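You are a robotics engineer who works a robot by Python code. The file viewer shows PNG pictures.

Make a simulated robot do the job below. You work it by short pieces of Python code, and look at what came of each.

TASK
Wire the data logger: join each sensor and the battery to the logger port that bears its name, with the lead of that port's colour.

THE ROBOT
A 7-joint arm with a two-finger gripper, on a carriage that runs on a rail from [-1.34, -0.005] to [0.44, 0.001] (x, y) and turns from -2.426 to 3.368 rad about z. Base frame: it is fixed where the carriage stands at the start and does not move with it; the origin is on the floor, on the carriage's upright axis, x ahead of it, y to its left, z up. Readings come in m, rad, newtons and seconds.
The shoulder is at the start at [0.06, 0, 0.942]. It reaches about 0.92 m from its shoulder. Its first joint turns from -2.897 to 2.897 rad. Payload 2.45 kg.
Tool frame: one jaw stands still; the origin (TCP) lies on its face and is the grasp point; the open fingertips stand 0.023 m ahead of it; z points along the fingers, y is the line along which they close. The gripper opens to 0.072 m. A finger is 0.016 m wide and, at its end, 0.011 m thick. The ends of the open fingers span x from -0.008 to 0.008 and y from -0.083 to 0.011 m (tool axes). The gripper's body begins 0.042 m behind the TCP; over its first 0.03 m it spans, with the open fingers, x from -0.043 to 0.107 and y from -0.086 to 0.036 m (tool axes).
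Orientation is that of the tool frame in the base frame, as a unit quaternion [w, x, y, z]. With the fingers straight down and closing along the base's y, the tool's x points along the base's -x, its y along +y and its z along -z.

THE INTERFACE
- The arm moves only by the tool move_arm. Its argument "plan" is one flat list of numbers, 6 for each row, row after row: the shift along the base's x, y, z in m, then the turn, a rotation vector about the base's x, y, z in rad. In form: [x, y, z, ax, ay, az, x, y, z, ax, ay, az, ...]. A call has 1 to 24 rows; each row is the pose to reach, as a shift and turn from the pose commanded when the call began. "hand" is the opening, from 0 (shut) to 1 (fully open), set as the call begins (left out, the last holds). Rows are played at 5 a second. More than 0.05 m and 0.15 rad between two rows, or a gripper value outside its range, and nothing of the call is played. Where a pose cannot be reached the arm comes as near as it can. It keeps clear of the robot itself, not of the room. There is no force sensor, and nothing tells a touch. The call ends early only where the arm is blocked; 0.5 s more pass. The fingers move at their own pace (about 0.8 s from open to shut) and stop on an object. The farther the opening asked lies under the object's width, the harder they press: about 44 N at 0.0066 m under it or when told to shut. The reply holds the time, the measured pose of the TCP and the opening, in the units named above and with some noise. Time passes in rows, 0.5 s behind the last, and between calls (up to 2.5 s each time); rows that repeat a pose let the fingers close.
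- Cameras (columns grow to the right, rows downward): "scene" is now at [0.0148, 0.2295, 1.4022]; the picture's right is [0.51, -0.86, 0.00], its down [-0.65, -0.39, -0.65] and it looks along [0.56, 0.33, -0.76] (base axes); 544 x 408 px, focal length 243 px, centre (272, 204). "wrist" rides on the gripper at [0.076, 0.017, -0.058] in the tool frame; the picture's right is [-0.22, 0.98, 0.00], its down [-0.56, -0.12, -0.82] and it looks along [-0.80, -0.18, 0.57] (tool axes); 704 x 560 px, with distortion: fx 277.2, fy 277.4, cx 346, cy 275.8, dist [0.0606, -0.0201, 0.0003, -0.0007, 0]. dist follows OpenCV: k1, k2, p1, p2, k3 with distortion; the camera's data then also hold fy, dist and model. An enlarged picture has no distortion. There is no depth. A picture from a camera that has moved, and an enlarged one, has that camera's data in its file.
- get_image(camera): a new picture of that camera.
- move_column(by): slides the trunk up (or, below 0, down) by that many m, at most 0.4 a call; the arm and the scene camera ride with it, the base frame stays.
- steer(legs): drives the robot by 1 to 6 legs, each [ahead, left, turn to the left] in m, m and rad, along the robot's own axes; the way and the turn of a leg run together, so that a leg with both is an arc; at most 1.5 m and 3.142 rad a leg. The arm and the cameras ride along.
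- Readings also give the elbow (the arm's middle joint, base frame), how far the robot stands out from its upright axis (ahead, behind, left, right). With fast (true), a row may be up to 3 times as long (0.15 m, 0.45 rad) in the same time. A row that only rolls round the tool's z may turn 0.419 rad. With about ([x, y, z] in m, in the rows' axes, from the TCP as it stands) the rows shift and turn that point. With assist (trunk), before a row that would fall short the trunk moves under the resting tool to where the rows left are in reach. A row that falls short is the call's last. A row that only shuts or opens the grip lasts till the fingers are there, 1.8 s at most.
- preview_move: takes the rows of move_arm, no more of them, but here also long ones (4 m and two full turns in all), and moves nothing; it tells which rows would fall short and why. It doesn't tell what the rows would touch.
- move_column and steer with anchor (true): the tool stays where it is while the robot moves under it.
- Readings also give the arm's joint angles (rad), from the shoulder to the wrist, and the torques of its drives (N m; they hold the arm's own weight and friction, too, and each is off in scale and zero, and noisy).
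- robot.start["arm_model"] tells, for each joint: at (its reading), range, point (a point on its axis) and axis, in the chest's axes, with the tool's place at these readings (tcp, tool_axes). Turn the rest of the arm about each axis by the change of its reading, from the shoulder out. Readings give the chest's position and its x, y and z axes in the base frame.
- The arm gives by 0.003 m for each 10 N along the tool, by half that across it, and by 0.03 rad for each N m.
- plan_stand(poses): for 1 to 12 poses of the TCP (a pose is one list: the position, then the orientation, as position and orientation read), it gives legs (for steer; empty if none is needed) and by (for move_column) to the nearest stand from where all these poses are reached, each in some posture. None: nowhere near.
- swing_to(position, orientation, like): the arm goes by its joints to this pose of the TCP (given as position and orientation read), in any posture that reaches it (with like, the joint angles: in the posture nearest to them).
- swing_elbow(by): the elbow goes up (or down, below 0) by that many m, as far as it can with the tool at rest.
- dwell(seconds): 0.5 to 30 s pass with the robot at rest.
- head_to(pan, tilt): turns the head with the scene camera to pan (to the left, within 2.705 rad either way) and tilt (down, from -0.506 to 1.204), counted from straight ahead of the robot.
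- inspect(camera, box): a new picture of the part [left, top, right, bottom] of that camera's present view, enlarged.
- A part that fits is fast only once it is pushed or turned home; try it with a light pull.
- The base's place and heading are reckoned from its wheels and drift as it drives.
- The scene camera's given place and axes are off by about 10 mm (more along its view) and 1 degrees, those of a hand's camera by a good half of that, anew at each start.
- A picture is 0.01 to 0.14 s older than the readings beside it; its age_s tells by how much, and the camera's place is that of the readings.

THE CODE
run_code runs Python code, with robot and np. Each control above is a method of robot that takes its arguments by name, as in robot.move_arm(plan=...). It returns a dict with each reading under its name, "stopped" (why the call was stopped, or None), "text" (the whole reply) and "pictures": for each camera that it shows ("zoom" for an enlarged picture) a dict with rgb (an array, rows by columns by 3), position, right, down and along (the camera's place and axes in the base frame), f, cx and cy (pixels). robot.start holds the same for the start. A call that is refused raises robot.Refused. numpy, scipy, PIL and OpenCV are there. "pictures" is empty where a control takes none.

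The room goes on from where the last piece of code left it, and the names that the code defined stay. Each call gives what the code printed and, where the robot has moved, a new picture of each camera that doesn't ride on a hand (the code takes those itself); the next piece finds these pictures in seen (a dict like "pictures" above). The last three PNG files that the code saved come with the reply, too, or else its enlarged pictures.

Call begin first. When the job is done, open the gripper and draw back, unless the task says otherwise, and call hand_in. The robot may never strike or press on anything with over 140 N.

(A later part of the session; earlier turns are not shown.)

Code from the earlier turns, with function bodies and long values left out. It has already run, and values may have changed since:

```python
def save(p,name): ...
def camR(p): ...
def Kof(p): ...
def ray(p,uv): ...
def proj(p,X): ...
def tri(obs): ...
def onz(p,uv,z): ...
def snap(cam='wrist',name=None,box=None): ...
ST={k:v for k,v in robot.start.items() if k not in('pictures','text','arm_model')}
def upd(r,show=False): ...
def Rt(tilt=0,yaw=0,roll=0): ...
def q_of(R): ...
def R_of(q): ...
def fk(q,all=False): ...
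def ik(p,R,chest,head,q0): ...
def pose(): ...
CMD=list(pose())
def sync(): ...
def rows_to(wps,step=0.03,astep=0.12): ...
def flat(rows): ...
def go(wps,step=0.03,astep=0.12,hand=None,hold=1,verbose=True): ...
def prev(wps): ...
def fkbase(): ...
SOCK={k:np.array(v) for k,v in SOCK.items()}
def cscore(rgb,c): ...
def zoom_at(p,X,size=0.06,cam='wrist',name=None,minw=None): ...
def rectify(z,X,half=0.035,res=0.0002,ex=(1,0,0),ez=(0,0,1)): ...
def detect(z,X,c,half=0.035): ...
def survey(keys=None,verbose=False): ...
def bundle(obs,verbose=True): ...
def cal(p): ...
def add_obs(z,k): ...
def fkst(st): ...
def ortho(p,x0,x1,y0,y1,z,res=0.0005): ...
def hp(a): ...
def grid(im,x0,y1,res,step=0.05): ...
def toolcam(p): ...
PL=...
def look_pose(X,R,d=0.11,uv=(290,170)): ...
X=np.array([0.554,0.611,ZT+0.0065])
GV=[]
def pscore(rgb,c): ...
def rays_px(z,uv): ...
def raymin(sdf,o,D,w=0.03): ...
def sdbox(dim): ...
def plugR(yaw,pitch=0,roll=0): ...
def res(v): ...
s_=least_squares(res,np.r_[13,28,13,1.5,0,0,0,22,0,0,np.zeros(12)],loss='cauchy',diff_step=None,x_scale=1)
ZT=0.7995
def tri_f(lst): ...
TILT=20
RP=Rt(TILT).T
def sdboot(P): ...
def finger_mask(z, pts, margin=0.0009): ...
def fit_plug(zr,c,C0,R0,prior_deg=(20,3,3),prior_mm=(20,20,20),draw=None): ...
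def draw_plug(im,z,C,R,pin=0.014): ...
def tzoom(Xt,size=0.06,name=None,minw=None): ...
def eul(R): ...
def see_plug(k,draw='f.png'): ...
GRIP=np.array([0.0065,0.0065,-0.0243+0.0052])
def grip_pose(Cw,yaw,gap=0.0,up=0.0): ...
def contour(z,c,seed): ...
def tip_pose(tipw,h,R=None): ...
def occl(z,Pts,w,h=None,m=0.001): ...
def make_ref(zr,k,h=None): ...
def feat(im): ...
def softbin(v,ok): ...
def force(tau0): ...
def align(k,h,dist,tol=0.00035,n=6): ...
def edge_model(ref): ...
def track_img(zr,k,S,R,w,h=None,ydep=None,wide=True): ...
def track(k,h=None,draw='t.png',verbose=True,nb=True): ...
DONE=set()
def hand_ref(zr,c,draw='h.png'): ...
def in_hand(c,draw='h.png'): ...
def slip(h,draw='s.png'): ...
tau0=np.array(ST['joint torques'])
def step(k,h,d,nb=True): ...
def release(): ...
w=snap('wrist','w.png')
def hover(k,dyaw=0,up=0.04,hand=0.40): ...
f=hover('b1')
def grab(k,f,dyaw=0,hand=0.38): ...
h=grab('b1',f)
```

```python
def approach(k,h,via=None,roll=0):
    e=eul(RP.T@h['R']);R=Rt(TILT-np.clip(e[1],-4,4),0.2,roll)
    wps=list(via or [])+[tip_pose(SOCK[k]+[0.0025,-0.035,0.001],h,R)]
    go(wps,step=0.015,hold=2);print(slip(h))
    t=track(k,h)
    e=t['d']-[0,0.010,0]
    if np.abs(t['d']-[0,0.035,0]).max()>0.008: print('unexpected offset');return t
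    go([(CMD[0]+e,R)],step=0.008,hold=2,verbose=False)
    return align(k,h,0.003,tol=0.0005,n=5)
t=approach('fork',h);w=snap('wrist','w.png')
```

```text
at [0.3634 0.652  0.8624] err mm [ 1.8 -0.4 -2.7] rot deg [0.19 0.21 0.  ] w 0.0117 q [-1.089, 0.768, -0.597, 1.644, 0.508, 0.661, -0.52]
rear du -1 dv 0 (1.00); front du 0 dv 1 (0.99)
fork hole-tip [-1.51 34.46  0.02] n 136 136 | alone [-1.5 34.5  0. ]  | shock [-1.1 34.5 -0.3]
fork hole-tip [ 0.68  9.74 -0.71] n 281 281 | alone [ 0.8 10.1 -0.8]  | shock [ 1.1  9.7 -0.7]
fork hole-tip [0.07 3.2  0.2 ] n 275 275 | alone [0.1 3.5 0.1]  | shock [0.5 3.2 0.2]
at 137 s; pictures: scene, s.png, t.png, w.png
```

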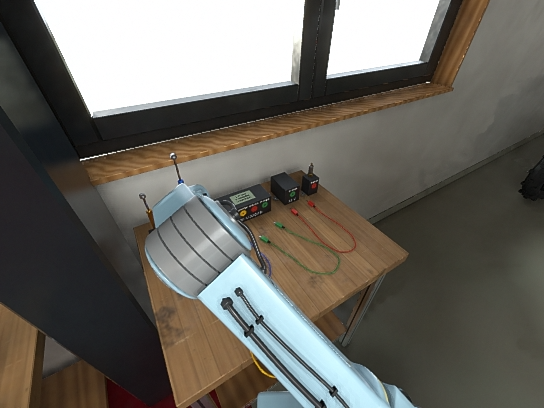

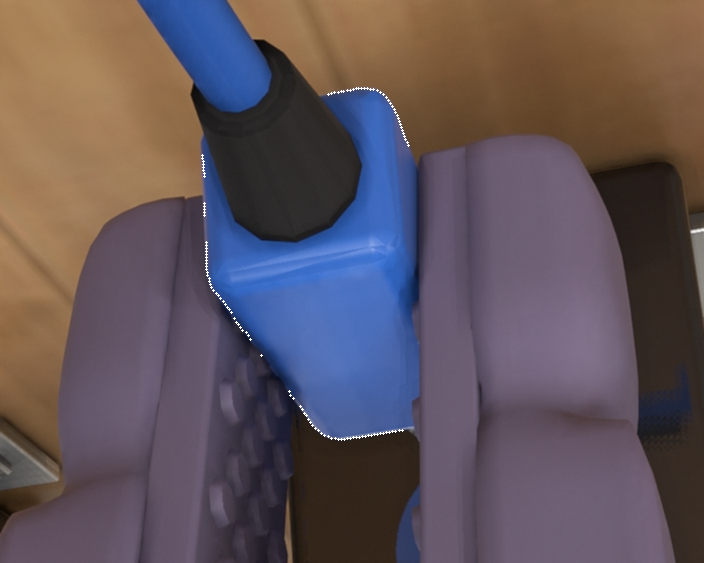

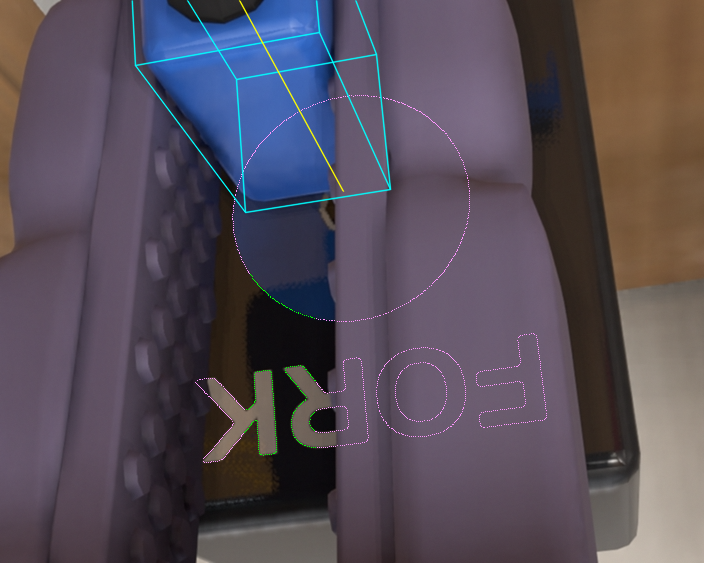

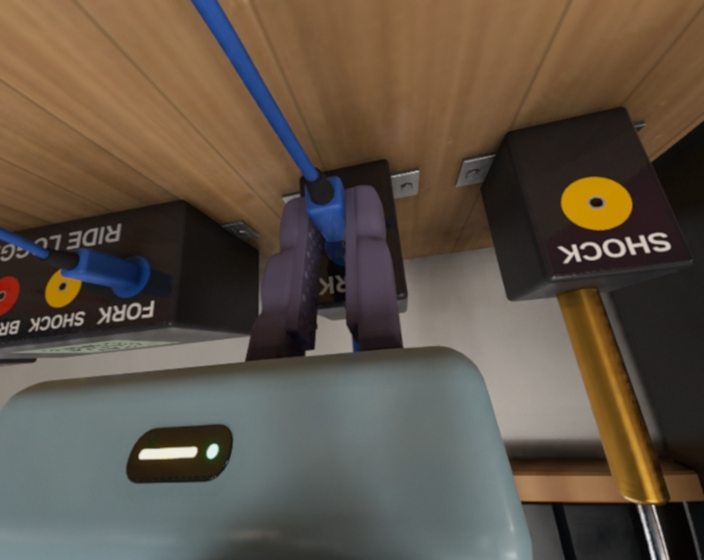

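```python
def insert(k,h,full=13.0,fmax=17):
    global tau0
    tau0=np.array(ST['joint torques']);prev=None
    for i in range(18):
        t=step(k,h,np.array([0,0.002 if (prev is None or prev<12) else 0.0015,0]))
        F=force(tau0)[1];dep=-t['d'][1]*1e3;prev=dep
        if dep<3.5 and F>7: print('blocked at mouth');return False
        if F>fmax:
            print('stopped at depth',dep);return dep>full-0.8
    return False
def settle(k,h):
    F=force(tau0)[1]
    t=step(k,h,np.array([0,-F/4.0*1e-3,0]));d0=t['d'][1]
    for i in range(6):
        if force(tau0)[1]<-2.5: break
        t=step(k,h,np.array([0,-0.0008,0]))
    ok=abs(t['d'][1]-d0)<0.0006;print('holds' if ok else 'MOVED')
    t=step(k,h,np.array([0,0.003,0]));t=step(k,h,np.array([0,-0.0015,0]))
    return ok
ok=insert('fork',h);print(ok,ST['elbow'])
if ok: ok=settle('fork',h)
```

```text
cmd [0.3607 0.6856 0.8644] hole-tip [0.34 1.84 0.36] n 273 F [ 0.1 -0.   0.2] err [ 0.6 -0.  -0.4] rear du -1 dv 0 (1.00); front du 0 dv 1 (0.98)
cmd [0.3607 0.6876 0.8644] hole-tip [-0.38 -0.63  0.4 ] n 269 F [-0.1 -0.   0.4] err [ 1.1 -0.4 -1.1] rear du -1 dv 0 (1.00); front du 0 dv 1 (0.98)
cmd [0.3607 0.6896 0.8644] hole-tip [-0.37 -2.35  0.21] n 249 F [ 0.4 -1.   0.7] err [ 1.7 -0.  -1.2] rear du -1 dv 0 (1.00); front du 0 dv 1 (0.98)
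cmd [0.3607 0.6916 0.8644] hole-tip [-0.07 -3.93 -0.11] n 237 F [-0.3  1.5  1.1] err [ 0.7 -0.5  0.2] rear du -1 dv 0 (1.00); front du 0 dv 1 (0.98)
cmd [0.3607 0.6936 0.8644] hole-tip [-0.07 -5.07 -0.14] n 237 F [-0.   2.9  0.8] err [ 2.  -1.  -0.7] rear du -1 dv 0 (1.00); front du 0 dv 0 (0.96)
cmd [0.3607 0.6956 0.8644] hole-tip [-0.04 -7.26 -0.18] n 216 F [-0.8  2.   1.6] err [-0.3 -1.1 -0.5] rear du -1 dv 0 (1.00); front du 0 dv 0 (0.94)
cmd [0.3607 0.6976 0.8644] hole-tip [-0.05 -8.2  -0.19] n 208 F [0.1 3.8 1.7] err [ 0.4 -2.8 -0.7] rear du -1 dv 0 (1.00); front du 0 dv 0 (0.93)
cmd [0.3607 0.6996 0.8644] hole-tip [-0.05 -9.16 -0.21] n 207 F [-0.5  7.7 -0.4] err [ 1.8 -2.  -0.5] rear du -1 dv 0 (1.00); front du 0 dv 0 (0.91)
cmd [0.3607 0.7016 0.8644] hole-tip [ -0.05 -10.44  -0.12] n 228 F [-0.8 10.1  1.5] err [ 0.1 -5.5  0.9] rear du -1 dv 0 (1.00); front du 0 dv -28 (0.92)
cmd [0.3607 0.7036 0.8644] hole-tip [ -0.03 -13.49  -0.12] n 215 F [-0.1  9.  -1.4] err [ 0.9 -2.6  0.1] rear du -1 dv 0 (1.00); front du 0 dv 0 (0.92)
cmd [0.3607 0.7051 0.8644] hole-tip [ -0.04 -14.32  -0.12] n 206 F [ 1.  10.4 -0.1] err [ 1.1 -3.6 -1.4] rear du -1 dv 0 (1.00); front du 0 dv -1 (0.91)
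cmd [0.3607 0.7066 0.8644] hole-tip [  0.03 -14.01  -0.22] n 206 F [ 0.9 12.6 -0.4] err [ 1.1 -5.1 -1.4] rear du -1 dv 0 (1.00); front du 0 dv -1 (0.91)
cmd [0.3607 0.7081 0.8644] hole-tip [ -0.09 -14.58   0.01] n 205 F [ 0.7 18.3  0. ] err [ 1.1 -6.5 -1.3] rear du -1 dv 0 (1.00); front du 0 dv -1 (0.92)
stopped at depth 14.584432315001527
True [0.3231, 0.3547, 1.1773]
cmd [0.3607 0.7036 0.8644] hole-tip [ -0.05 -14.41  -0.11] n 206 F [1.2 8.7 1.5] err [ 1.1 -2.1 -1.4] rear du 0 dv -1 (1.00); front du 0 dv -1 (0.92)
cmd [0.3607 0.7028 0.8644] hole-tip [ -0.02 -14.22  -0.15] n 206 F [1.  6.3 1. ] err [ 1.1 -1.3 -1.4] rear du 0 dv -1 (1.00); front du 0 dv -1 (0.93)
cmd [0.3607 0.702  0.8644] hole-tip [ -0.01 -14.26  -0.19] n 207 F [1.2 2.3 0.8] err [ 1.2 -0.6 -1.5] rear du 0 dv -1 (1.00); front du 0 dv -1 (0.93)
cmd [0.3607 0.7012 0.8644] hole-tip [ -0.01 -14.24  -0.19] n 208 F [1.3 1.6 1.7] err [ 1.2  0.2 -1.5] rear du 0 dv -1 (1.00); front du 0 dv -1 (0.93)
cmd [0.3607 0.7004 0.8644] hole-tip [ -0.06 -14.64  -0.04] n 206 F [ 0.5 -0.1  1.3] err [ 1.2  1.  -1.6] rear du 0 dv -1 (1.00); front du 0 dv -1 (0.93)
cmd [0.3607 0.6996 0.8644] hole-tip [ -0.02 -14.24  -0.2 ] n 208 F [ 1.2 -4.   1.2] err [ 1.2  1.7 -1.7] rear du 0 dv -1 (1.00); front du 0 dv -1 (0.92)
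holds
cmd [0.3607 0.7026 0.8644] hole-tip [  0.01 -13.88  -0.27] n 209 F [1.5 1.  1.5] err [ 1.2 -1.2 -1.5] rear du 0 dv -1 (1.00); front du 0 dv -1 (0.93)
cmd [0.3607 0.7011 0.8644] hole-tip [ -0.02 -14.22  -0.21] n 207 F [ 0.7 -0.6  1.1] err [ 1.2  0.3 -1.6] rear du 0 dv -1 (1.00); front du 0 dv -1 (0.92)
at 149 s; pictures: scene, t.png, s.png
```

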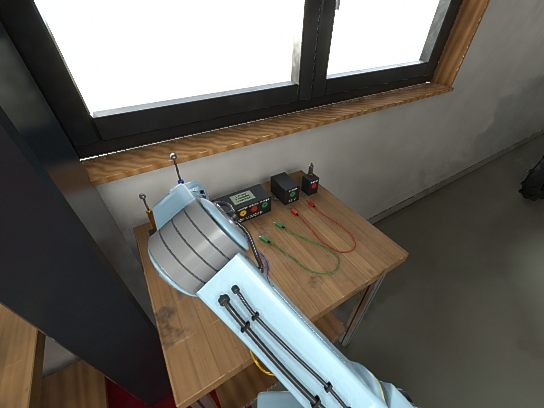

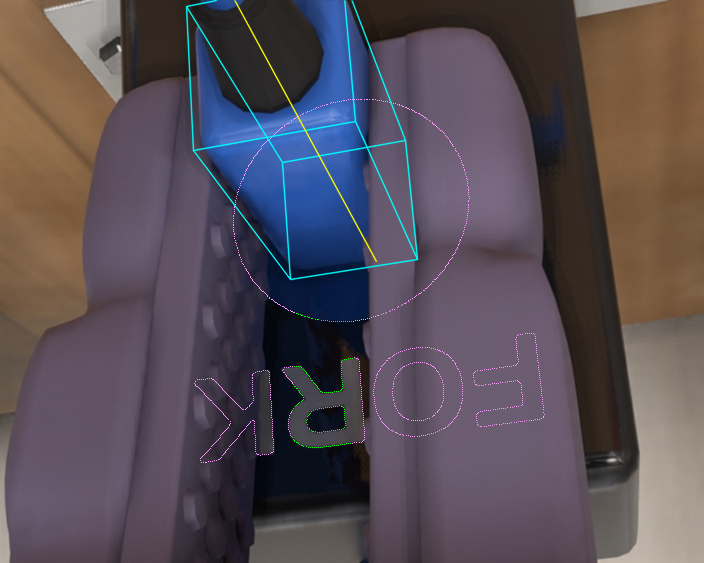

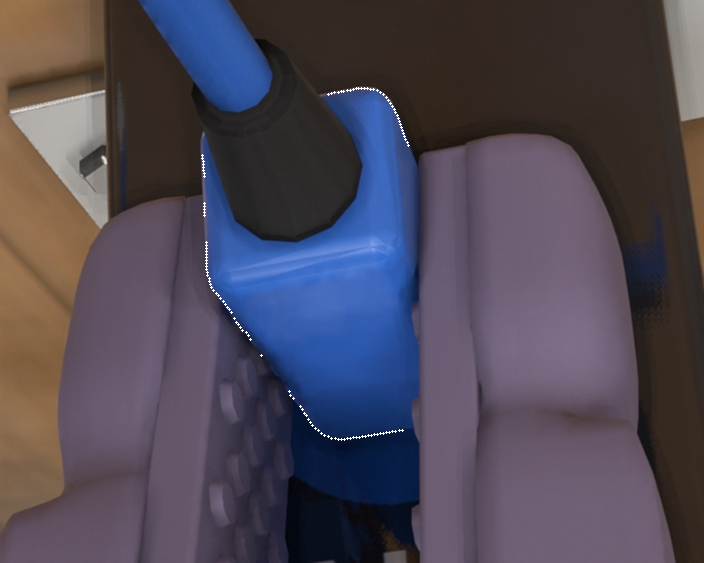

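```python
release();DONE.add('fork')
go([([0.42,0.60,0.97],Rt(5)),([0.74,0.52,1.0],Rt(0,10))])
w=snap('wrist','w.png');s=snap('scene','z1.png',[120,170,370,390])
```

```text
at [0.3571 0.6617 0.9012] err mm [-0.2  0.5 -1.5] rot deg [ 0.27  0.13 -0.01] w 0.0209 q [-1.121, 0.747, -0.656, 1.573, 0.428, 0.78, -0.492]
at [0.7404 0.5195 0.9998] err mm [ 0.4 -0.5 -0.2] rot deg [0.06 0.25 0.14] w 0.0209 q [-0.396, 0.578, -0.649, 1.485, -0.04, 1.426, -1.412]
at 157 s; pictures: scene, w.png, z1.png
```

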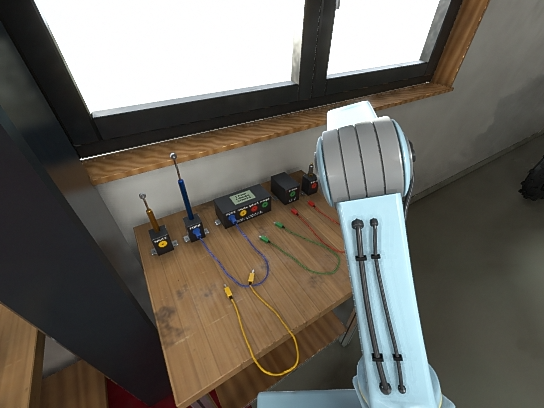

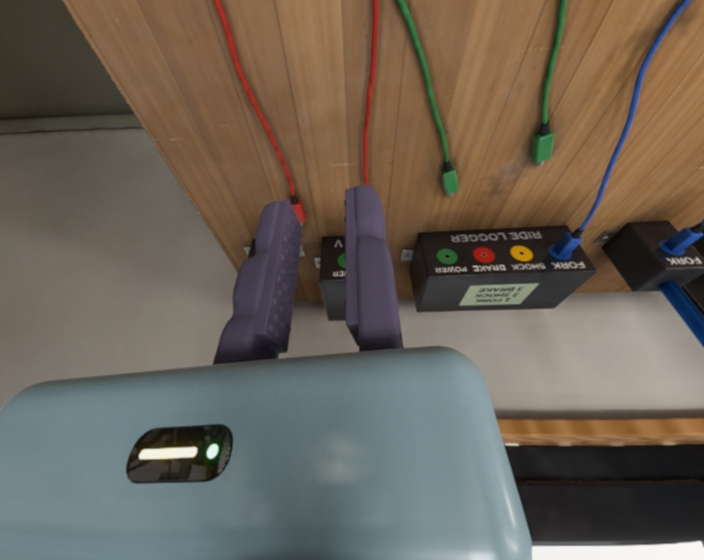

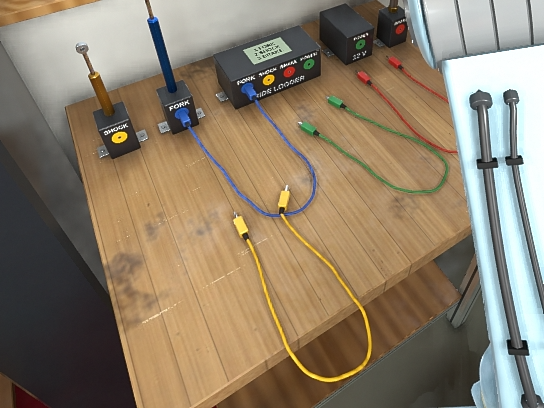

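```python
print(prev([grip_pose([0.804,0.675,0.846],2),grip_pose([0.804,0.675,0.806],2),([0.845,0.66,0.865],Rt(20)),([0.845,0.712,0.865],Rt(20))]))
PL['r2']=(0.806,0.670,2);PL['r1']=(0.720,0.667,2)
f=hover('r2')
```

```text
every row is in reach
at [0.7915 0.6624 0.8646] err mm [-0.2 -0.6 -1.5] rot deg [0.11 0.21 0.09] w 0.0288 q [-0.234, 0.946, -0.513, 1.211, 0.527, 1.047, -1.333]
r2 world(cmd) [0.8046 0.6728 0.8081] ypr [ 3.6  0.4 -0. ] n 212 219 rms 0.023 sd [0.07 0.23 0.22 0.14 0.38 0.34]
at 161 s; pictures: scene, f.png, w.png
```

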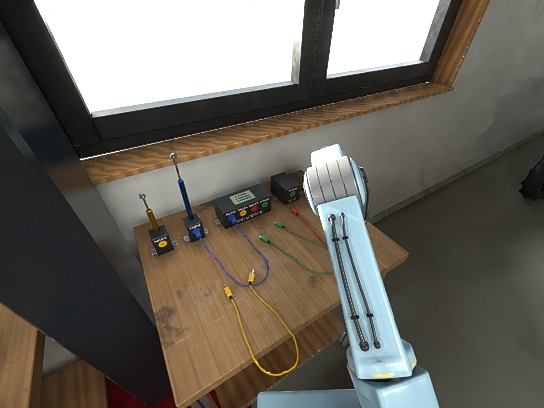

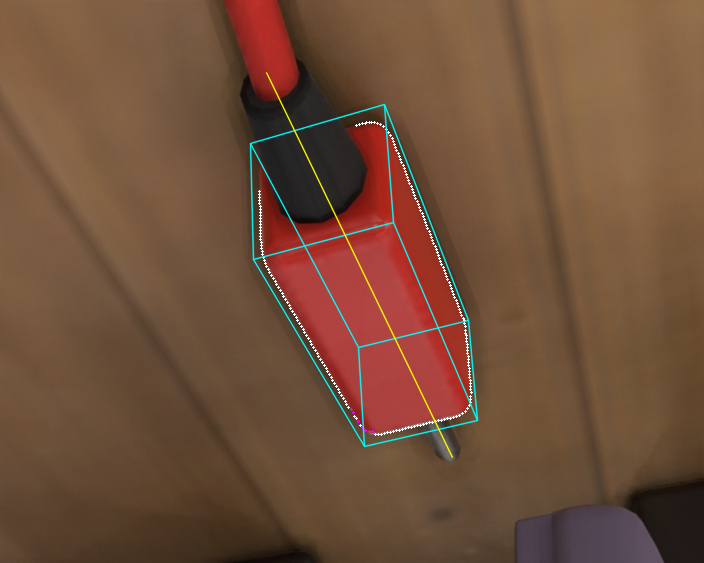

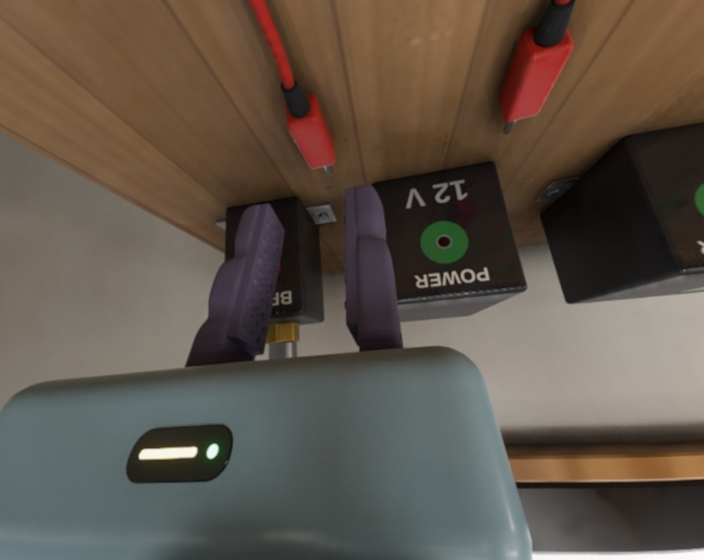

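```python
h=grab('r2',f)
if h and h['n']>70 and abs(eul(RP.T@h['R'])[1])<4:
    t=approach('brake',h);w=snap('wrist','w.png')
```

```text
r2 world(cmd) [0.8028 0.6733 0.8081] ypr [ 3.7  0.7 -0.2] n 151 162 rms 0.024 sd [0.08 0.28 0.19 0.16 0.38 0.49]
r2 world(cmd) [0.8029 0.6731 0.8071] ypr [ 3.1 -0.  -1.7] n 108 111 rms 0.040 sd [0.09 0.34 0.2  0.26 0.47 0.71]
before closing [  7.3   6.2 -20.2]
at [0.7983 0.6667 0.826 ] err mm [ 2.1  0.4 -1.2] rot deg [ 0.04  0.24 -0.28] w 0.0115 q [-0.202, 1.002, -0.469, 1.204, 0.562, 0.99, -1.368]
in hand [  6.76   7.11 -20.49] ypr [ 0.09  0.56 -0.14] tip [  6.71  35.11 -20.21] n 144 150 rms 0.037 sd [0.08 0.3  0.18 0.18 0.36 0.42]
at [0.8467 0.6543 0.8638] err mm [ 0.1  0.8 -1.5] rot deg [-0.15  0.04  0.05] w 0.0115 q [-0.126, 1.002, -0.497, 1.075, 0.459, 1.131, -1.333]
rear du 0 dv 0 (1.00); front du 0 dv 0 (1.00)
brake hole-tip [-0.76 34.59  1.45] n 207 207 | alone [-0.5 35.6  1.2]  | bat [-1.1 34.6  1. ]
brake hole-tip [ 0.38 10.98 -0.67] n 271 271 | alone [ 0.5 11.7 -0.9]  | bat [-0.1 10.9 -1. ]
brake hole-tip [-0.16  2.5   0.87] n 243 244 | alone [0.  3.5 0.6]  | bat [-0.6  2.5  0.4]
brake hole-tip [-0.17  2.44 -0.11] n 236 237 | alone [ 0.1  3.5 -0.4]  | bat [-0.6  2.4 -0.6]
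at 171 s; pictures: scene, s.png, t.png, w.png
```

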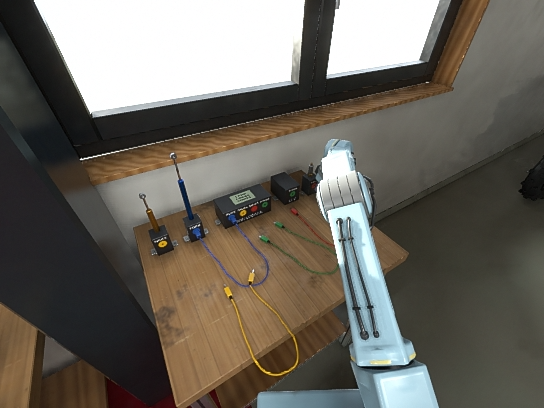

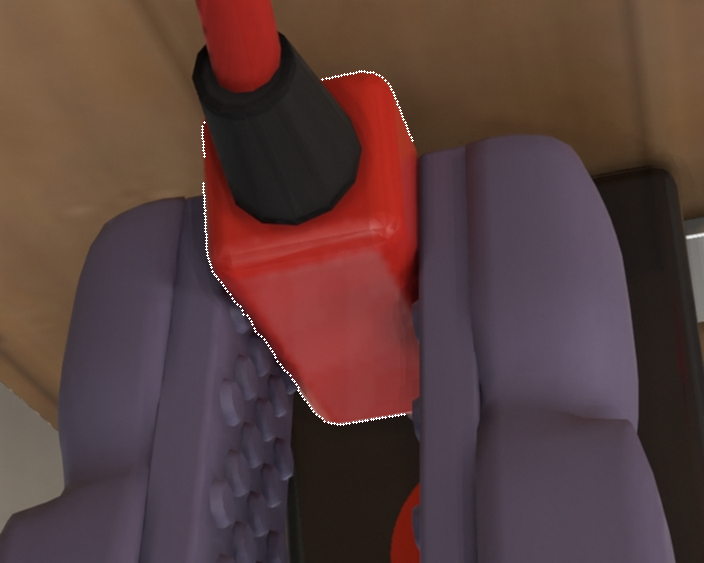

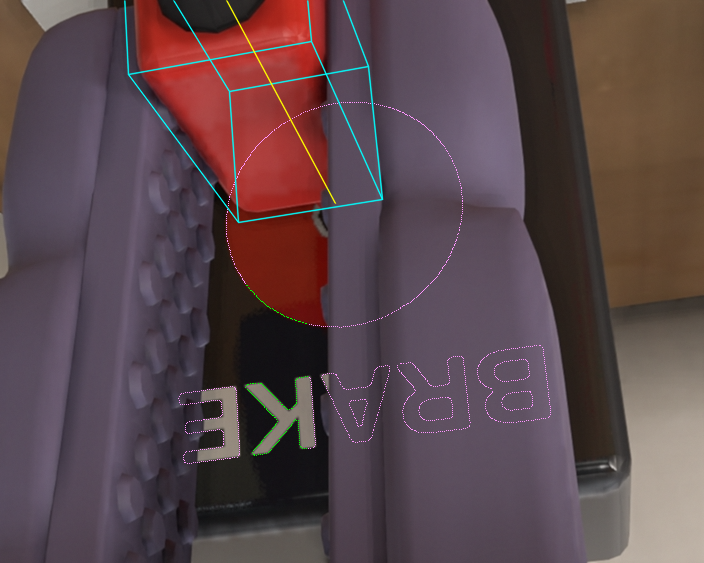

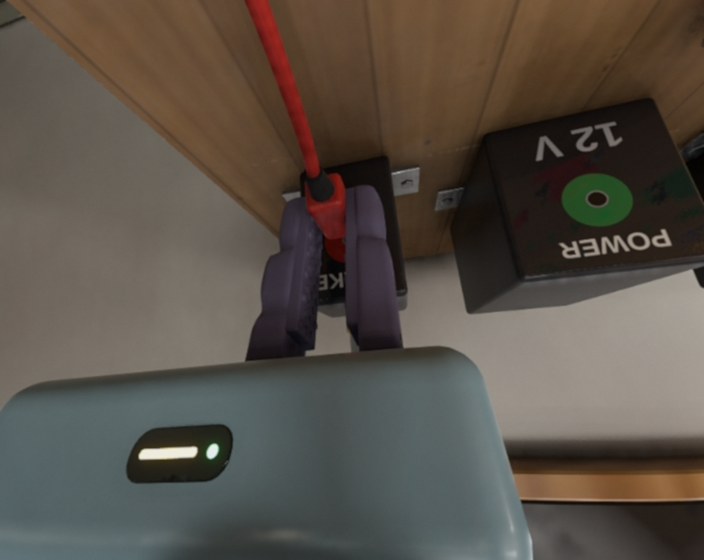

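```python
ok=insert('brake',h);print(ok,ST['elbow'])
if ok: ok=settle('brake',h)
```

```text
cmd [0.8461 0.6876 0.8669] hole-tip [-1.04  0.63  0.52] n 260 F [-0.2 -0.2  0.7] err [ 1.9  0.5 -2.2] rear du 0 dv 0 (1.00); front du 0 dv -1 (0.97)
cmd [0.8461 0.6896 0.8669] hole-tip [-0.78 -0.73 -0.76] n 235 F [ 0.1  0.6 -0.5] err [ 0.7  0.1 -0.9] rear du 0 dv 0 (1.00); front du 0 dv -1 (0.98)
cmd [0.8461 0.6916 0.8669] hole-tip [-0.14 -3.58 -0.13] n 234 F [0.8 0.5 2. ] err [ 1.1 -0.  -1.3] rear du 0 dv 0 (1.00); front du 0 dv -1 (0.98)
cmd [0.8461 0.6936 0.8669] hole-tip [-0.16 -4.42 -0.27] n 230 F [1.9 2.9 2.8] err [ 0.3 -0.3 -1.1] rear du 0 dv 0 (1.00); front du 0 dv -1 (0.98)
cmd [0.8461 0.6956 0.8669] hole-tip [-0.12 -6.83 -0.21] n 211 F [2.1 3.1 2.6] err [ 0.4 -0.9 -0.5] rear du 0 dv 0 (1.00); front du 0 dv -1 (0.98)
cmd [0.8461 0.6976 0.8669] hole-tip [-0.09 -7.91 -0.22] n 199 F [2.1 4.2 2.6] err [ 1.3 -0.8 -0.3] rear du 0 dv 0 (1.00); front du 0 dv -1 (0.96)
cmd [0.8461 0.6996 0.8669] hole-tip [-0.09 -8.9  -0.23] n 188 F [3.  6.8 2.5] err [ 0.5 -2.5 -1.3] rear du 0 dv 0 (1.00); front du 0 dv -22 (0.94)
cmd [0.8461 0.7016 0.8669] hole-tip [ -0.13 -10.12  -0.23] n 181 F [3.9 9.7 0.7] err [ 0.4 -1.3 -1.2] rear du 0 dv 0 (1.00); front du 0 dv -28 (0.94)
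cmd [0.8461 0.7036 0.8669] hole-tip [ -0.12 -12.83  -0.03] n 173 F [3.9 8.8 3.4] err [ 0.7 -2.  -1. ] rear du 0 dv 0 (1.00); front du 0 dv -40 (0.93)
cmd [0.8461 0.7051 0.8669] hole-tip [ -0.11 -14.26  -0.13] n 169 F [3.7 9.8 3.2] err [ 0.5 -2.3 -0.2] rear du 0 dv 0 (1.00); front du 0 dv -2 (0.94)
cmd [0.8461 0.7066 0.8669] hole-tip [ -0.15 -14.36  -0.04] n 168 F [ 4.  12.3  3. ] err [ 0.5 -3.8 -0.1] rear du 0 dv 0 (1.00); front du 0 dv -2 (0.96)
cmd [0.8461 0.7081 0.8669] hole-tip [ -0.16 -14.3   -0.08] n 169 F [ 5.2 16.6  2.1] err [ 0.6 -5.2  0. ] rear du 0 dv 0 (1.00); front du 0 dv -2 (0.95)
cmd [0.8461 0.7096 0.8669] hole-tip [ -0.14 -14.33  -0.07] n 169 F [ 8.8 22.7  1.9] err [ 0.6 -6.7  0. ] rear du 1 dv 0 (1.00); front du 0 dv -2 (0.96)
stopped at depth 14.32606565151911
True [0.6404, 0.4001, 1.0723]
cmd [0.8461 0.704  0.8669] hole-tip [ -0.07 -14.28  -0.19] n 168 F [2.5 7.1 1.6] err [ 0.5 -1.3 -0.3] rear du 0 dv 0 (1.00); front du 0 dv -2 (0.95)
cmd [0.8461 0.7032 0.8669] hole-tip [ -0.12 -14.42  -0.13] n 169 F [1.7 3.5 1.2] err [ 0.5 -0.5 -0.4] rear du 0 dv 0 (1.00); front du 0 dv -2 (0.94)
cmd [0.8461 0.7024 0.8669] hole-tip [ -0.17 -14.47  -0.07] n 168 F [0.1 0.8 0.6] err [ 0.5  0.2 -0.5] rear du 0 dv 0 (1.00); front du 0 dv -2 (0.95)
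cmd [0.8461 0.7016 0.8669] hole-tip [ -0.08 -14.42  -0.15] n 170 F [-1.5 -2.   0.4] err [ 0.4  0.9 -0.6] rear du 0 dv 0 (1.00); front du 0 dv -2 (0.95)
cmd [0.8461 0.7008 0.8669] hole-tip [ -0.06 -14.4   -0.15] n 170 F [-2.4 -5.9  1.7] err [ 0.4  1.7 -0.6] rear du 0 dv 0 (1.00); front du 0 dv -2 (0.95)
holds
cmd [0.8461 0.7038 0.8669] hole-tip [ -0.1  -14.62  -0.05] n 169 F [0.3 3.1 1. ] err [ 0.4 -1.2 -0.4] rear du 0 dv 0 (1.00); front du 0 dv -2 (0.95)
cmd [0.8461 0.7023 0.8669] hole-tip [ -0.06 -14.35  -0.13] n 170 F [-0.4  0.7  0.6] err [ 0.4  0.3 -0.5] rear du 0 dv 0 (1.00); front du 0 dv -2 (0.95)
at 182 s; pictures: scene, t.png, s.png
```

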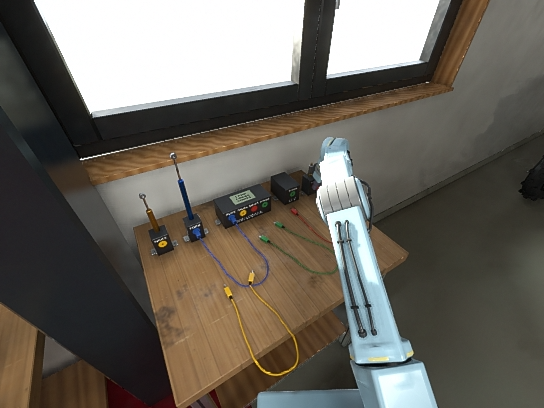

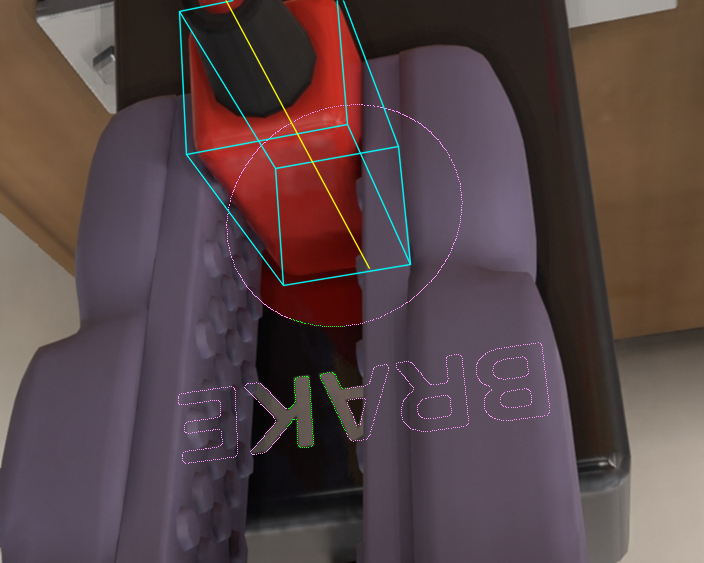

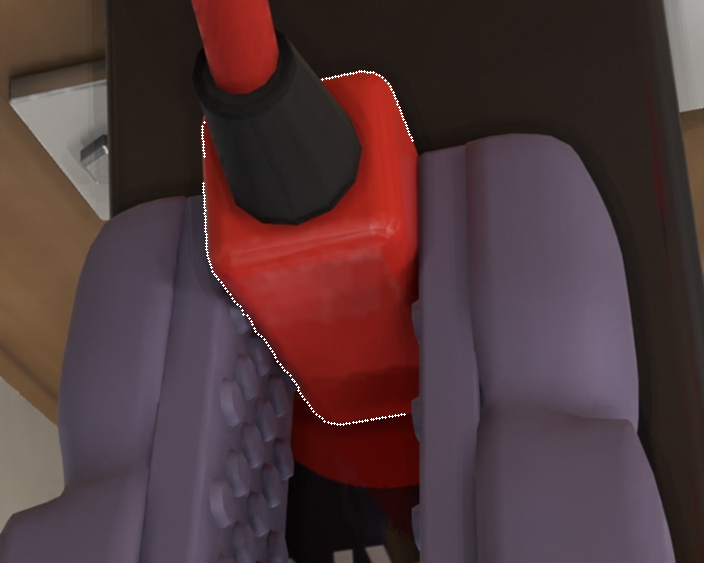

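```python
release();DONE.add('brake')
f=hover('r1')
if f['n']>150 and f['n']>0.8*f['of']:
    h=grab('r1',f);snap('wrist','w.png')
```

```text
at [0.842  0.6633 0.9044] err mm [-0.6  1.  -0.7] rot deg [-0.06 -0.05  0.12] w 0.0207 q [-0.147, 0.984, -0.546, 1.004, 0.421, 1.241, -1.314]
at [0.7058 0.6591 0.8659] err mm [ 0.1 -0.9 -0.2] rot deg [-0.05 -0.22 -0.31] w 0.0285 q [-0.403, 0.843, -0.524, 1.436, 0.581, 0.888, -1.243]
r1 world(cmd) [0.7199 0.6689 0.8069] ypr [ 3.4  0.2 -0. ] n 215 224 rms 0.028 sd [0.07 0.21 0.21 0.14 0.38 0.33]
r1 world(cmd) [0.7202 0.668  0.8055] ypr [ 3.3  0.2 -0.2] n 182 195 rms 0.031 sd [0.07 0.23 0.16 0.15 0.33 0.43]
r1 world(cmd) [0.7205 0.6674 0.8061] ypr [ 2.4 -0.4 -1.5] n 110 112 rms 0.043 sd [0.1  0.39 0.22 0.21 0.46 0.67]
before closing [  7.3   5.8 -18.5]
at [0.7141 0.6624 0.8252] err mm [0.6 1.3 0.6] rot deg [ 0.3  -0.01 -0.03] w 0.0117 q [-0.347, 0.902, -0.456, 1.433, 0.639, 0.819, -1.306]
in hand [  6.71   6.24 -18.75] ypr [-0.17  0.39 -0.1 ] tip [  6.79  34.24 -18.56] n 147 148 rms 0.033 sd [0.08 0.26 0.15 0.17 0.3  0.37]
at 196 s; pictures: scene, f.png, h.png, w.png
```

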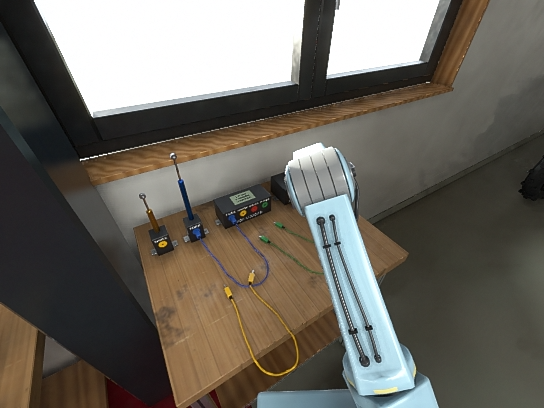

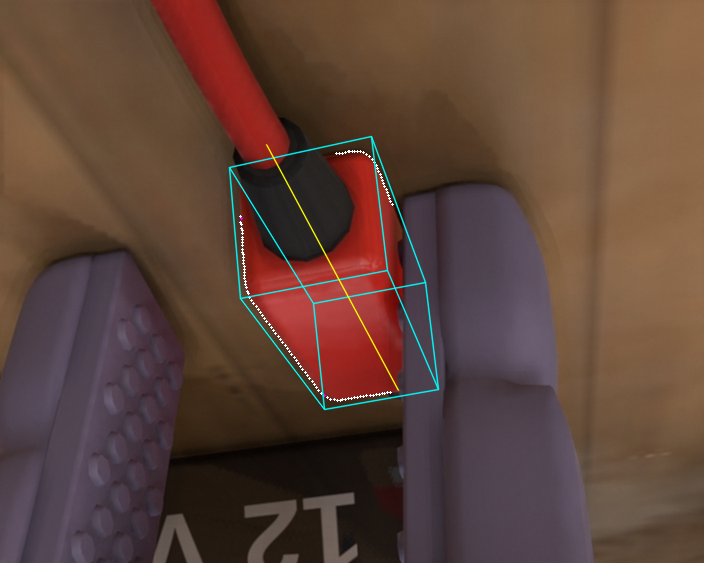

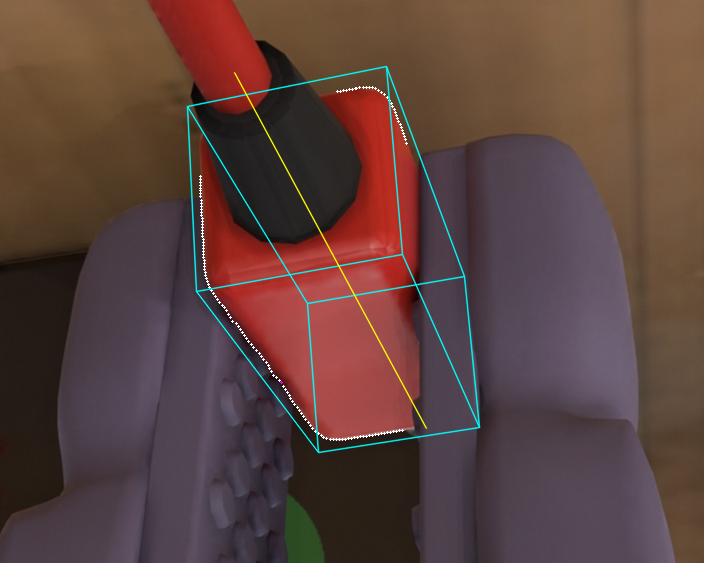

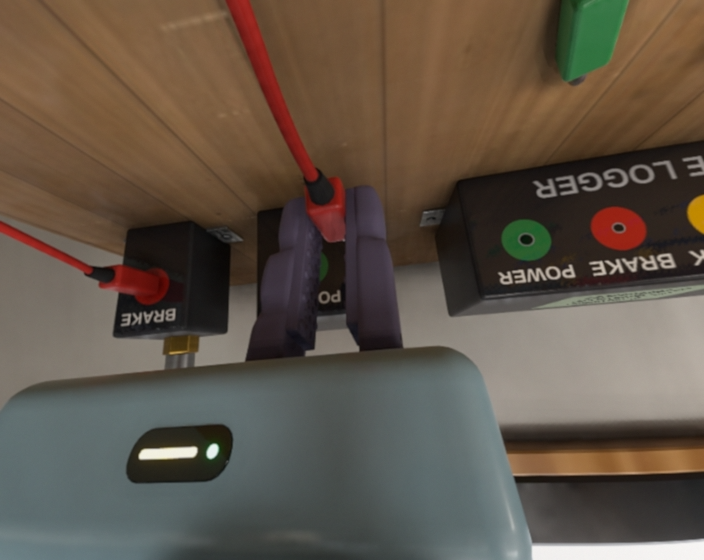

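```python
R=Rt(TILT,8);Pn=np.array([0.686,0.672,0.8072])-R@h['C']
go([(Pn+[0,0,0.025],R),(Pn+[0,0,0.005],R)],step=0.012,verbose=False);go([(Pn,R)],step=0.002,hold=2);print(slip(h))
go([(CMD[0],CMD[1])],hand=0.32,hold=3,verbose=False)
go([(Pn+R[:,1]*0.003,R),(Pn+R[:,1]*0.006+[0,0,0.04],R)],step=0.01,hold=2)
PL['r1']=(0.686,0.672,8);see_plug('r1')
PL['g2']=(0.636,0.638,20)
f=hover('g2')
```

```text
at [0.6812 0.6656 0.8252] err mm [ 1.   0.7 -0.7] rot deg [ 0.17  0.   -0.01] w 0.0117 q [-0.389, 0.883, -0.436, 1.47, 0.641, 0.803, -1.346]
rear du 0 dv 0 (1.00); front du 0 dv 0 (1.00)
at [0.6746 0.6636 0.8642] err mm [ 0.3 -0.5 -1.7] rot deg [ 0.09 -0.08 -0.03] w 0.0229 q [-0.415, 0.822, -0.466, 1.466, 0.569, 0.867, -1.304]
r1 world(cmd) [0.6873 0.6737 0.8082] ypr [12.  -0.2 -0.2] n 201 216 rms 0.027 sd [0.08 0.27 0.24 0.15 0.4  0.42]
at [0.625  0.6258 0.8649] err mm [ 0.4 -1.1 -1.2] rot deg [0.16 0.12 0.11] w 0.0288 q [-0.44, 0.714, -0.394, 1.663, 0.602, 0.799, -1.518]
g2 world(cmd) [0.6331 0.6419 0.8071] ypr [22.2  0.4  0.1] n 184 212 rms 0.025 sd [0.08 0.26 0.25 0.18 0.48 0.41]
at 204 s; pictures: scene, s.png, f.png, w.png
```

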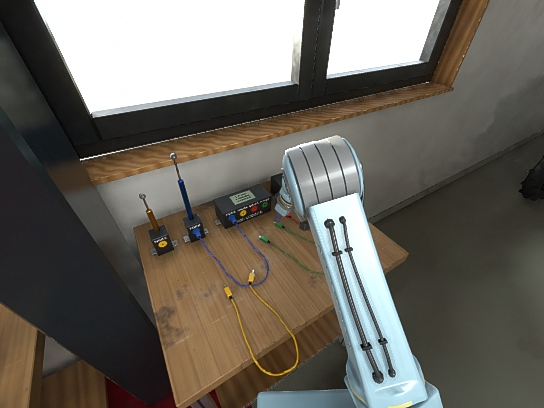

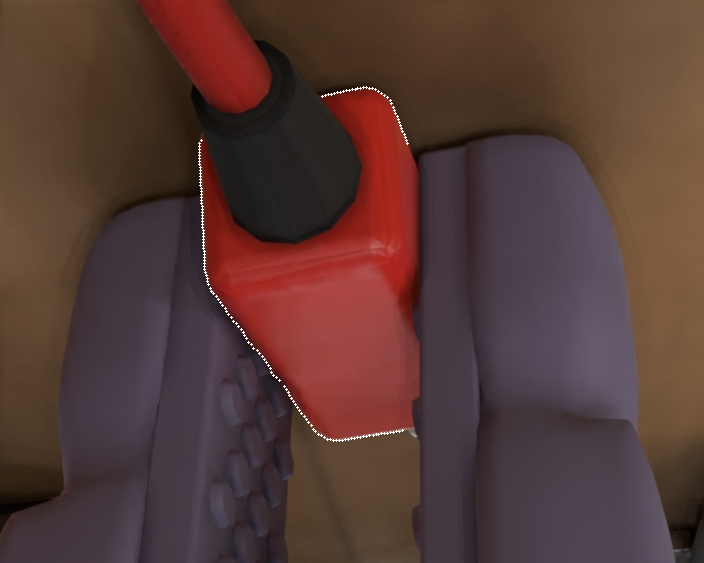

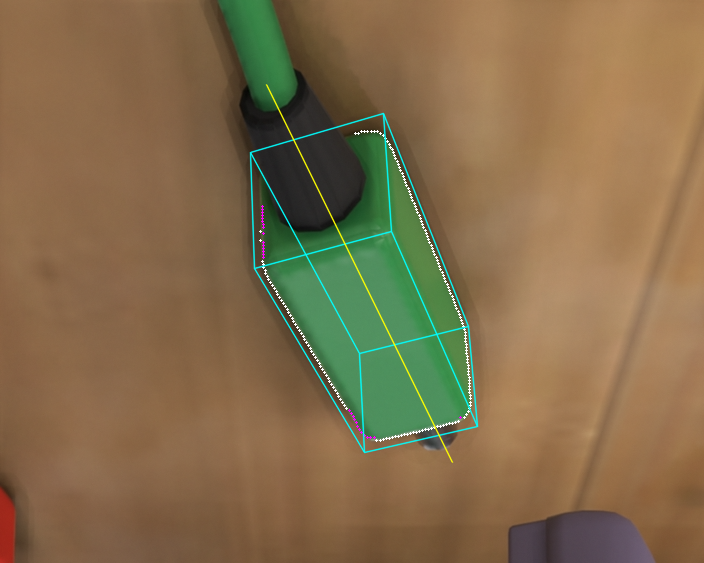

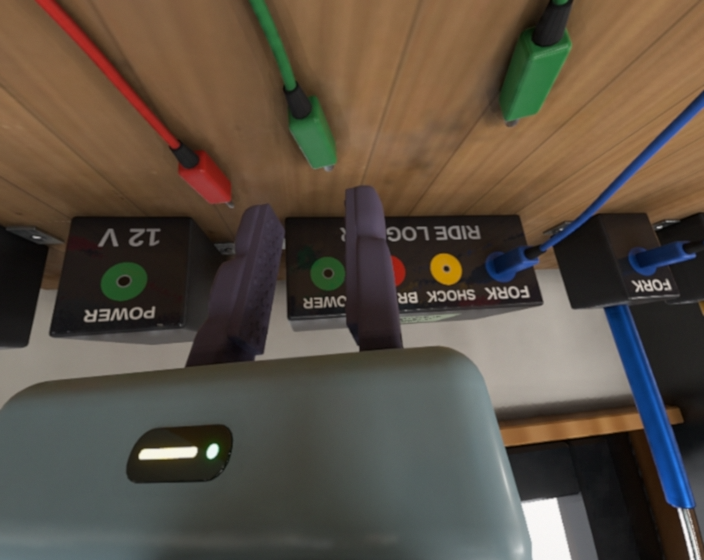

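```python
v=s_.x;Cg=X+v[4:7]*1e-3+v[16:19]*1e-3;Rg=plugR(*v[7:10])
for L in (0.010,0.011,0.012,0.013): print(L,proj(cal(GV[2]),Cg+Rg@[0,0.014+L,0]))
h=grab('g2',f)
if h and h['n']>70 and abs(eul(RP.T@h['R'])[1])<4:
    via=[(CMD[0]+[0,0,0.01],CMD[1])]
    t=approach('bat',h,via);t=align('bat',h,0.0,tol=0.0005,n=4);w=snap('wrist','w.png')
```

```text
0.01 [[554.1035 406.8944]]
0.011 [[563.2187 412.1156]]
0.012 [[572.28   417.3059]]
0.013 [[581.288  422.4657]]
g2 world(cmd) [0.6326 0.6416 0.806 ] ypr [21.8 -0.4  0.2] n 154 190 rms 0.034 sd [0.08 0.28 0.18 0.14 0.34 0.44]
g2 world(cmd) [0.6335 0.6397 0.8066] ypr [21.6 -0.7 -1.6] n 97 112 rms 0.049 sd [0.13 0.54 0.29 0.24 0.51 0.92]
before closing [  7.2   4.4 -18.5]
g2 world(cmd) [0.6335 0.6406 0.8069] ypr [21.7 -0.6 -0.2] n 93 106 rms 0.038 sd [0.1  0.42 0.21 0.21 0.42 0.71]
before closing [  7.4   7.3 -18.9]
at [0.6299 0.631  0.8249] err mm [ 0.5  0.  -0.8] rot deg [-0.09  0.03  0.04] w 0.0116 q [-0.386, 0.784, -0.328, 1.649, 0.653, 0.74, -1.588]
in hand [  6.79   7.17 -18.86] ypr [ 0.02  0.74 -0.11] tip [  6.78  35.17 -18.5 ] n 138 140 rms 0.033 sd [0.08 0.28 0.16 0.16 0.32 0.4 ]
at [0.7413 0.6538 0.8639] err mm [-0.8 -0.1 -0.2] rot deg [0.2  0.19 0.16] w 0.0116 q [-0.335, 0.873, -0.525, 1.381, 0.565, 0.941, -1.269]
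rear du 0 dv 0 (0.99); front du 0 dv 0 (1.00)
bat hole-tip [-1.4  34.79 -0.08] n 152 152 | alone [-1.5 34.4  0. ]  | Lpow [-1.1 34.8  0. ]
bat hole-tip [ 0.2  10.36 -0.21] n 298 298 | alone [ 0.1 10.  -0.1]  | Lpow [ 0.4 10.4 -0.1]
bat hole-tip [-0.    2.07 -0.01] n 271 271 | alone [-0.1  1.7  0.1]  | Lpow [0.1 2.1 0.1]
bat hole-tip [-0.    2.07 -0.01] n 271 271 | alone [-0.1  1.7  0.1]  | Lpow [0.1 2.1 0.1]
bat hole-tip [0.38 0.62 0.15] n 245 245 | alone [0.3 0.2 0.3]  | Lpow [0.5 0.6 0.2]
at 216 s; pictures: scene, s.png, t.png, w.png
```

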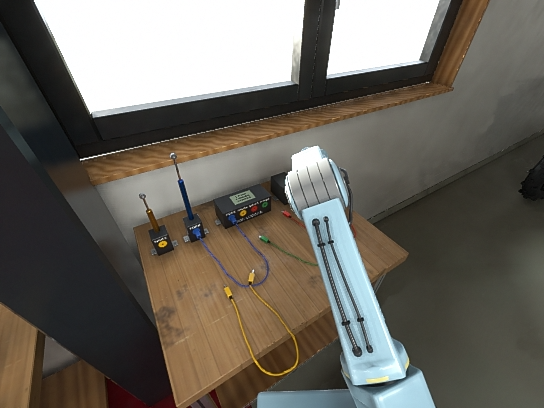

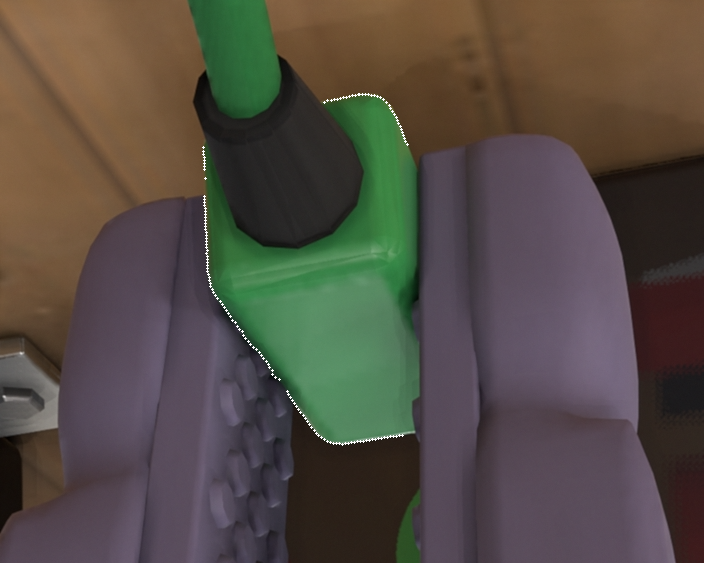

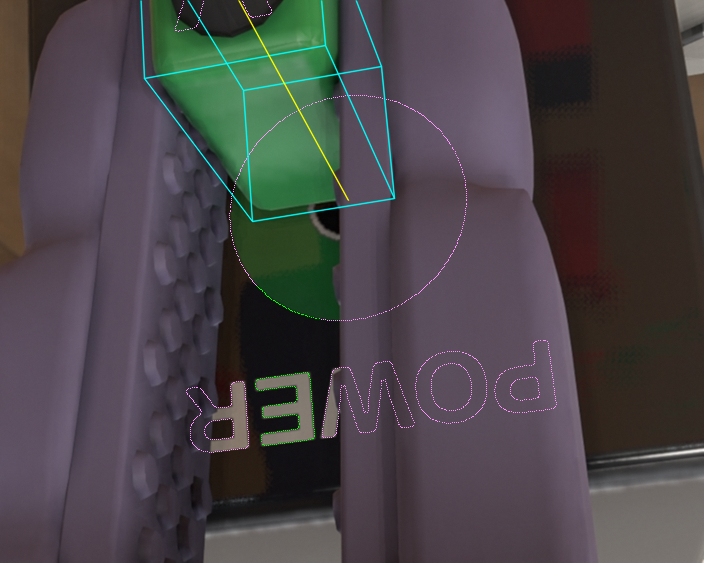

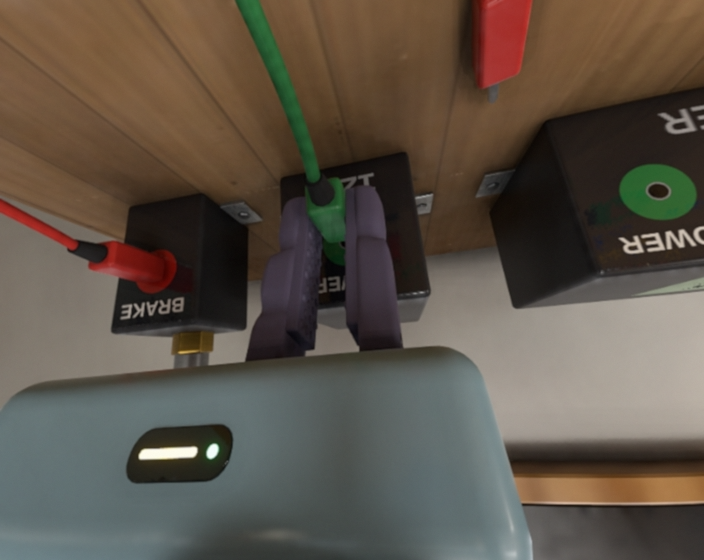

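```python
def insert(k,h,full=13.0,fmax=17,mouth=0):
    global tau0
    tau0=np.array(ST['joint torques']);prev=None
    for i in range(18):
        t=step(k,h,np.array([0,0.002 if (prev is None or prev<12) else 0.0015,0]))
        F=force(tau0)[1];dep=-t['d'][1]*1e3;prev=dep
        if dep<mouth+2.5 and F>8: print('blocked at mouth');return False
        if F>fmax:
            print('stopped at depth',dep);return dep>full
    return False
ok=insert('bat',h,mouth=4);print(ok)
if ok: ok=settle('bat',h)
```

```text
cmd [0.7409 0.6899 0.8638] hole-tip [ 0.92 -1.51 -0.08] n 243 F [-0.1  0.1 -0.1] err [-0.4 -0.1 -0.3] rear du 0 dv 0 (0.99); front du 0 dv -1 (0.89)
cmd [0.7409 0.6919 0.8638] hole-tip [ 0.76 -3.93 -0.17] n 233 F [0.1 0.3 0.2] err [-0.2  0.  -0.4] rear du 0 dv 0 (0.99); front du 0 dv -1 (0.94)
cmd [0.7409 0.6939 0.8638] hole-tip [ 0.16 -5.08 -0.36] n 235 F [-0.4  0.8  0.2] err [1.3 0.2 0.4] rear du 0 dv 0 (0.99); front du 0 dv -1 (0.98)
cmd [0.7409 0.6959 0.8638] hole-tip [ 0.18 -6.33 -0.36] n 230 F [ 0.2  3.1 -0.4] err [ 1.5 -1.5  0.9] rear du 0 dv 0 (0.99); front du 0 dv -1 (0.96)
cmd [0.7409 0.6979 0.8638] hole-tip [ 0.18 -6.91 -0.42] n 225 F [-0.4  4.9 -0.4] err [ 1.  -1.5 -0. ] rear du 0 dv 0 (0.99); front du 0 dv -1 (0.97)
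cmd [0.7409 0.6999 0.8638] hole-tip [ 0.29 -7.9  -0.55] n 225 F [ 0.4  6.8 -1.8] err [ 0.6 -1.7  0.4] rear du 0 dv 0 (0.99); front du 0 dv -1 (0.99)
cmd [0.7409 0.7019 0.8638] hole-tip [ 0.18 -9.36 -0.38] n 225 F [ 2.2 10.5 -1.9] err [ 0.2 -3.6 -0.5] rear du 0 dv 0 (0.99); front du 0 dv -1 (0.97)
cmd [0.7409 0.7039 0.8638] hole-tip [  0.14 -12.73  -0.24] n 209 F [ 1.5  8.8 -1.2] err [-0.1 -2.9  0.1] rear du 0 dv 0 (0.99); front du 0 dv -1 (0.97)
cmd [0.7409 0.7054 0.8638] hole-tip [  0.14 -13.83  -0.25] n 206 F [ 1.2  8.8 -0.9] err [ 0.1 -3.2  0.2] rear du 0 dv 0 (0.99); front du 0 dv -2 (0.98)
cmd [0.7409 0.7069 0.8638] hole-tip [  0.12 -13.9   -0.28] n 207 F [ 2.1 14.8 -0.9] err [ 0.  -4.6  0.3] rear du 0 dv 0 (0.99); front du 0 dv -2 (0.98)
cmd [0.7409 0.7084 0.8638] hole-tip [  0.11 -13.91  -0.23] n 205 F [ 4.5 19.3 -0.8] err [ 0.  -6.1  0.4] rear du 0 dv 0 (0.99); front du 0 dv -2 (0.98)
stopped at depth 13.910668670425673
True
cmd [0.7409 0.7035 0.8638] hole-tip [  0.05 -13.95  -0.24] n 206 F [ 1.5  7.5 -1.3] err [ 0.  -1.3  0.2] rear du 0 dv -1 (0.99); front du 0 dv -2 (0.98)
cmd [0.7409 0.7027 0.8638] hole-tip [  0.1  -13.93  -0.28] n 204 F [ 0.1  4.7 -1.7] err [-0.1 -0.5  0.1] rear du 0 dv -1 (0.99); front du 0 dv -2 (0.98)
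cmd [0.7409 0.7019 0.8638] hole-tip [  0.09 -13.95  -0.27] n 205 F [ 0.7  3.5 -1.2] err [0.  0.2 0.1] rear du 0 dv 0 (0.99); front du 0 dv -2 (0.98)
cmd [0.7409 0.7011 0.8638] hole-tip [  0.18 -13.95  -0.35] n 206 F [ 1.3 -0.4 -2.2] err [ 0.  1. -0.] rear du 0 dv -1 (0.99); front du 0 dv -2 (0.98)
cmd [0.7409 0.7003 0.8638] hole-tip [  0.16 -13.91  -0.38] n 206 F [ 0.4 -3.6 -0.5] err [ 0.   1.7 -0. ] rear du 0 dv -1 (0.99); front du 0 dv -2 (0.98)
holds
cmd [0.7409 0.7033 0.8638] hole-tip [  0.16 -13.95  -0.32] n 206 F [1.8 2.  0.4] err [ 0.  -1.2  0.1] rear du 0 dv -1 (0.99); front du 0 dv -2 (0.98)
cmd [0.7409 0.7018 0.8638] hole-tip [  0.12 -13.94  -0.28] n 207 F [ 1.8 -0.7 -0.4] err [0.  0.3 0.1] rear du 0 dv -1 (0.99); front du 0 dv -2 (0.98)
at 226 s; pictures: scene, t.png, s.png
```

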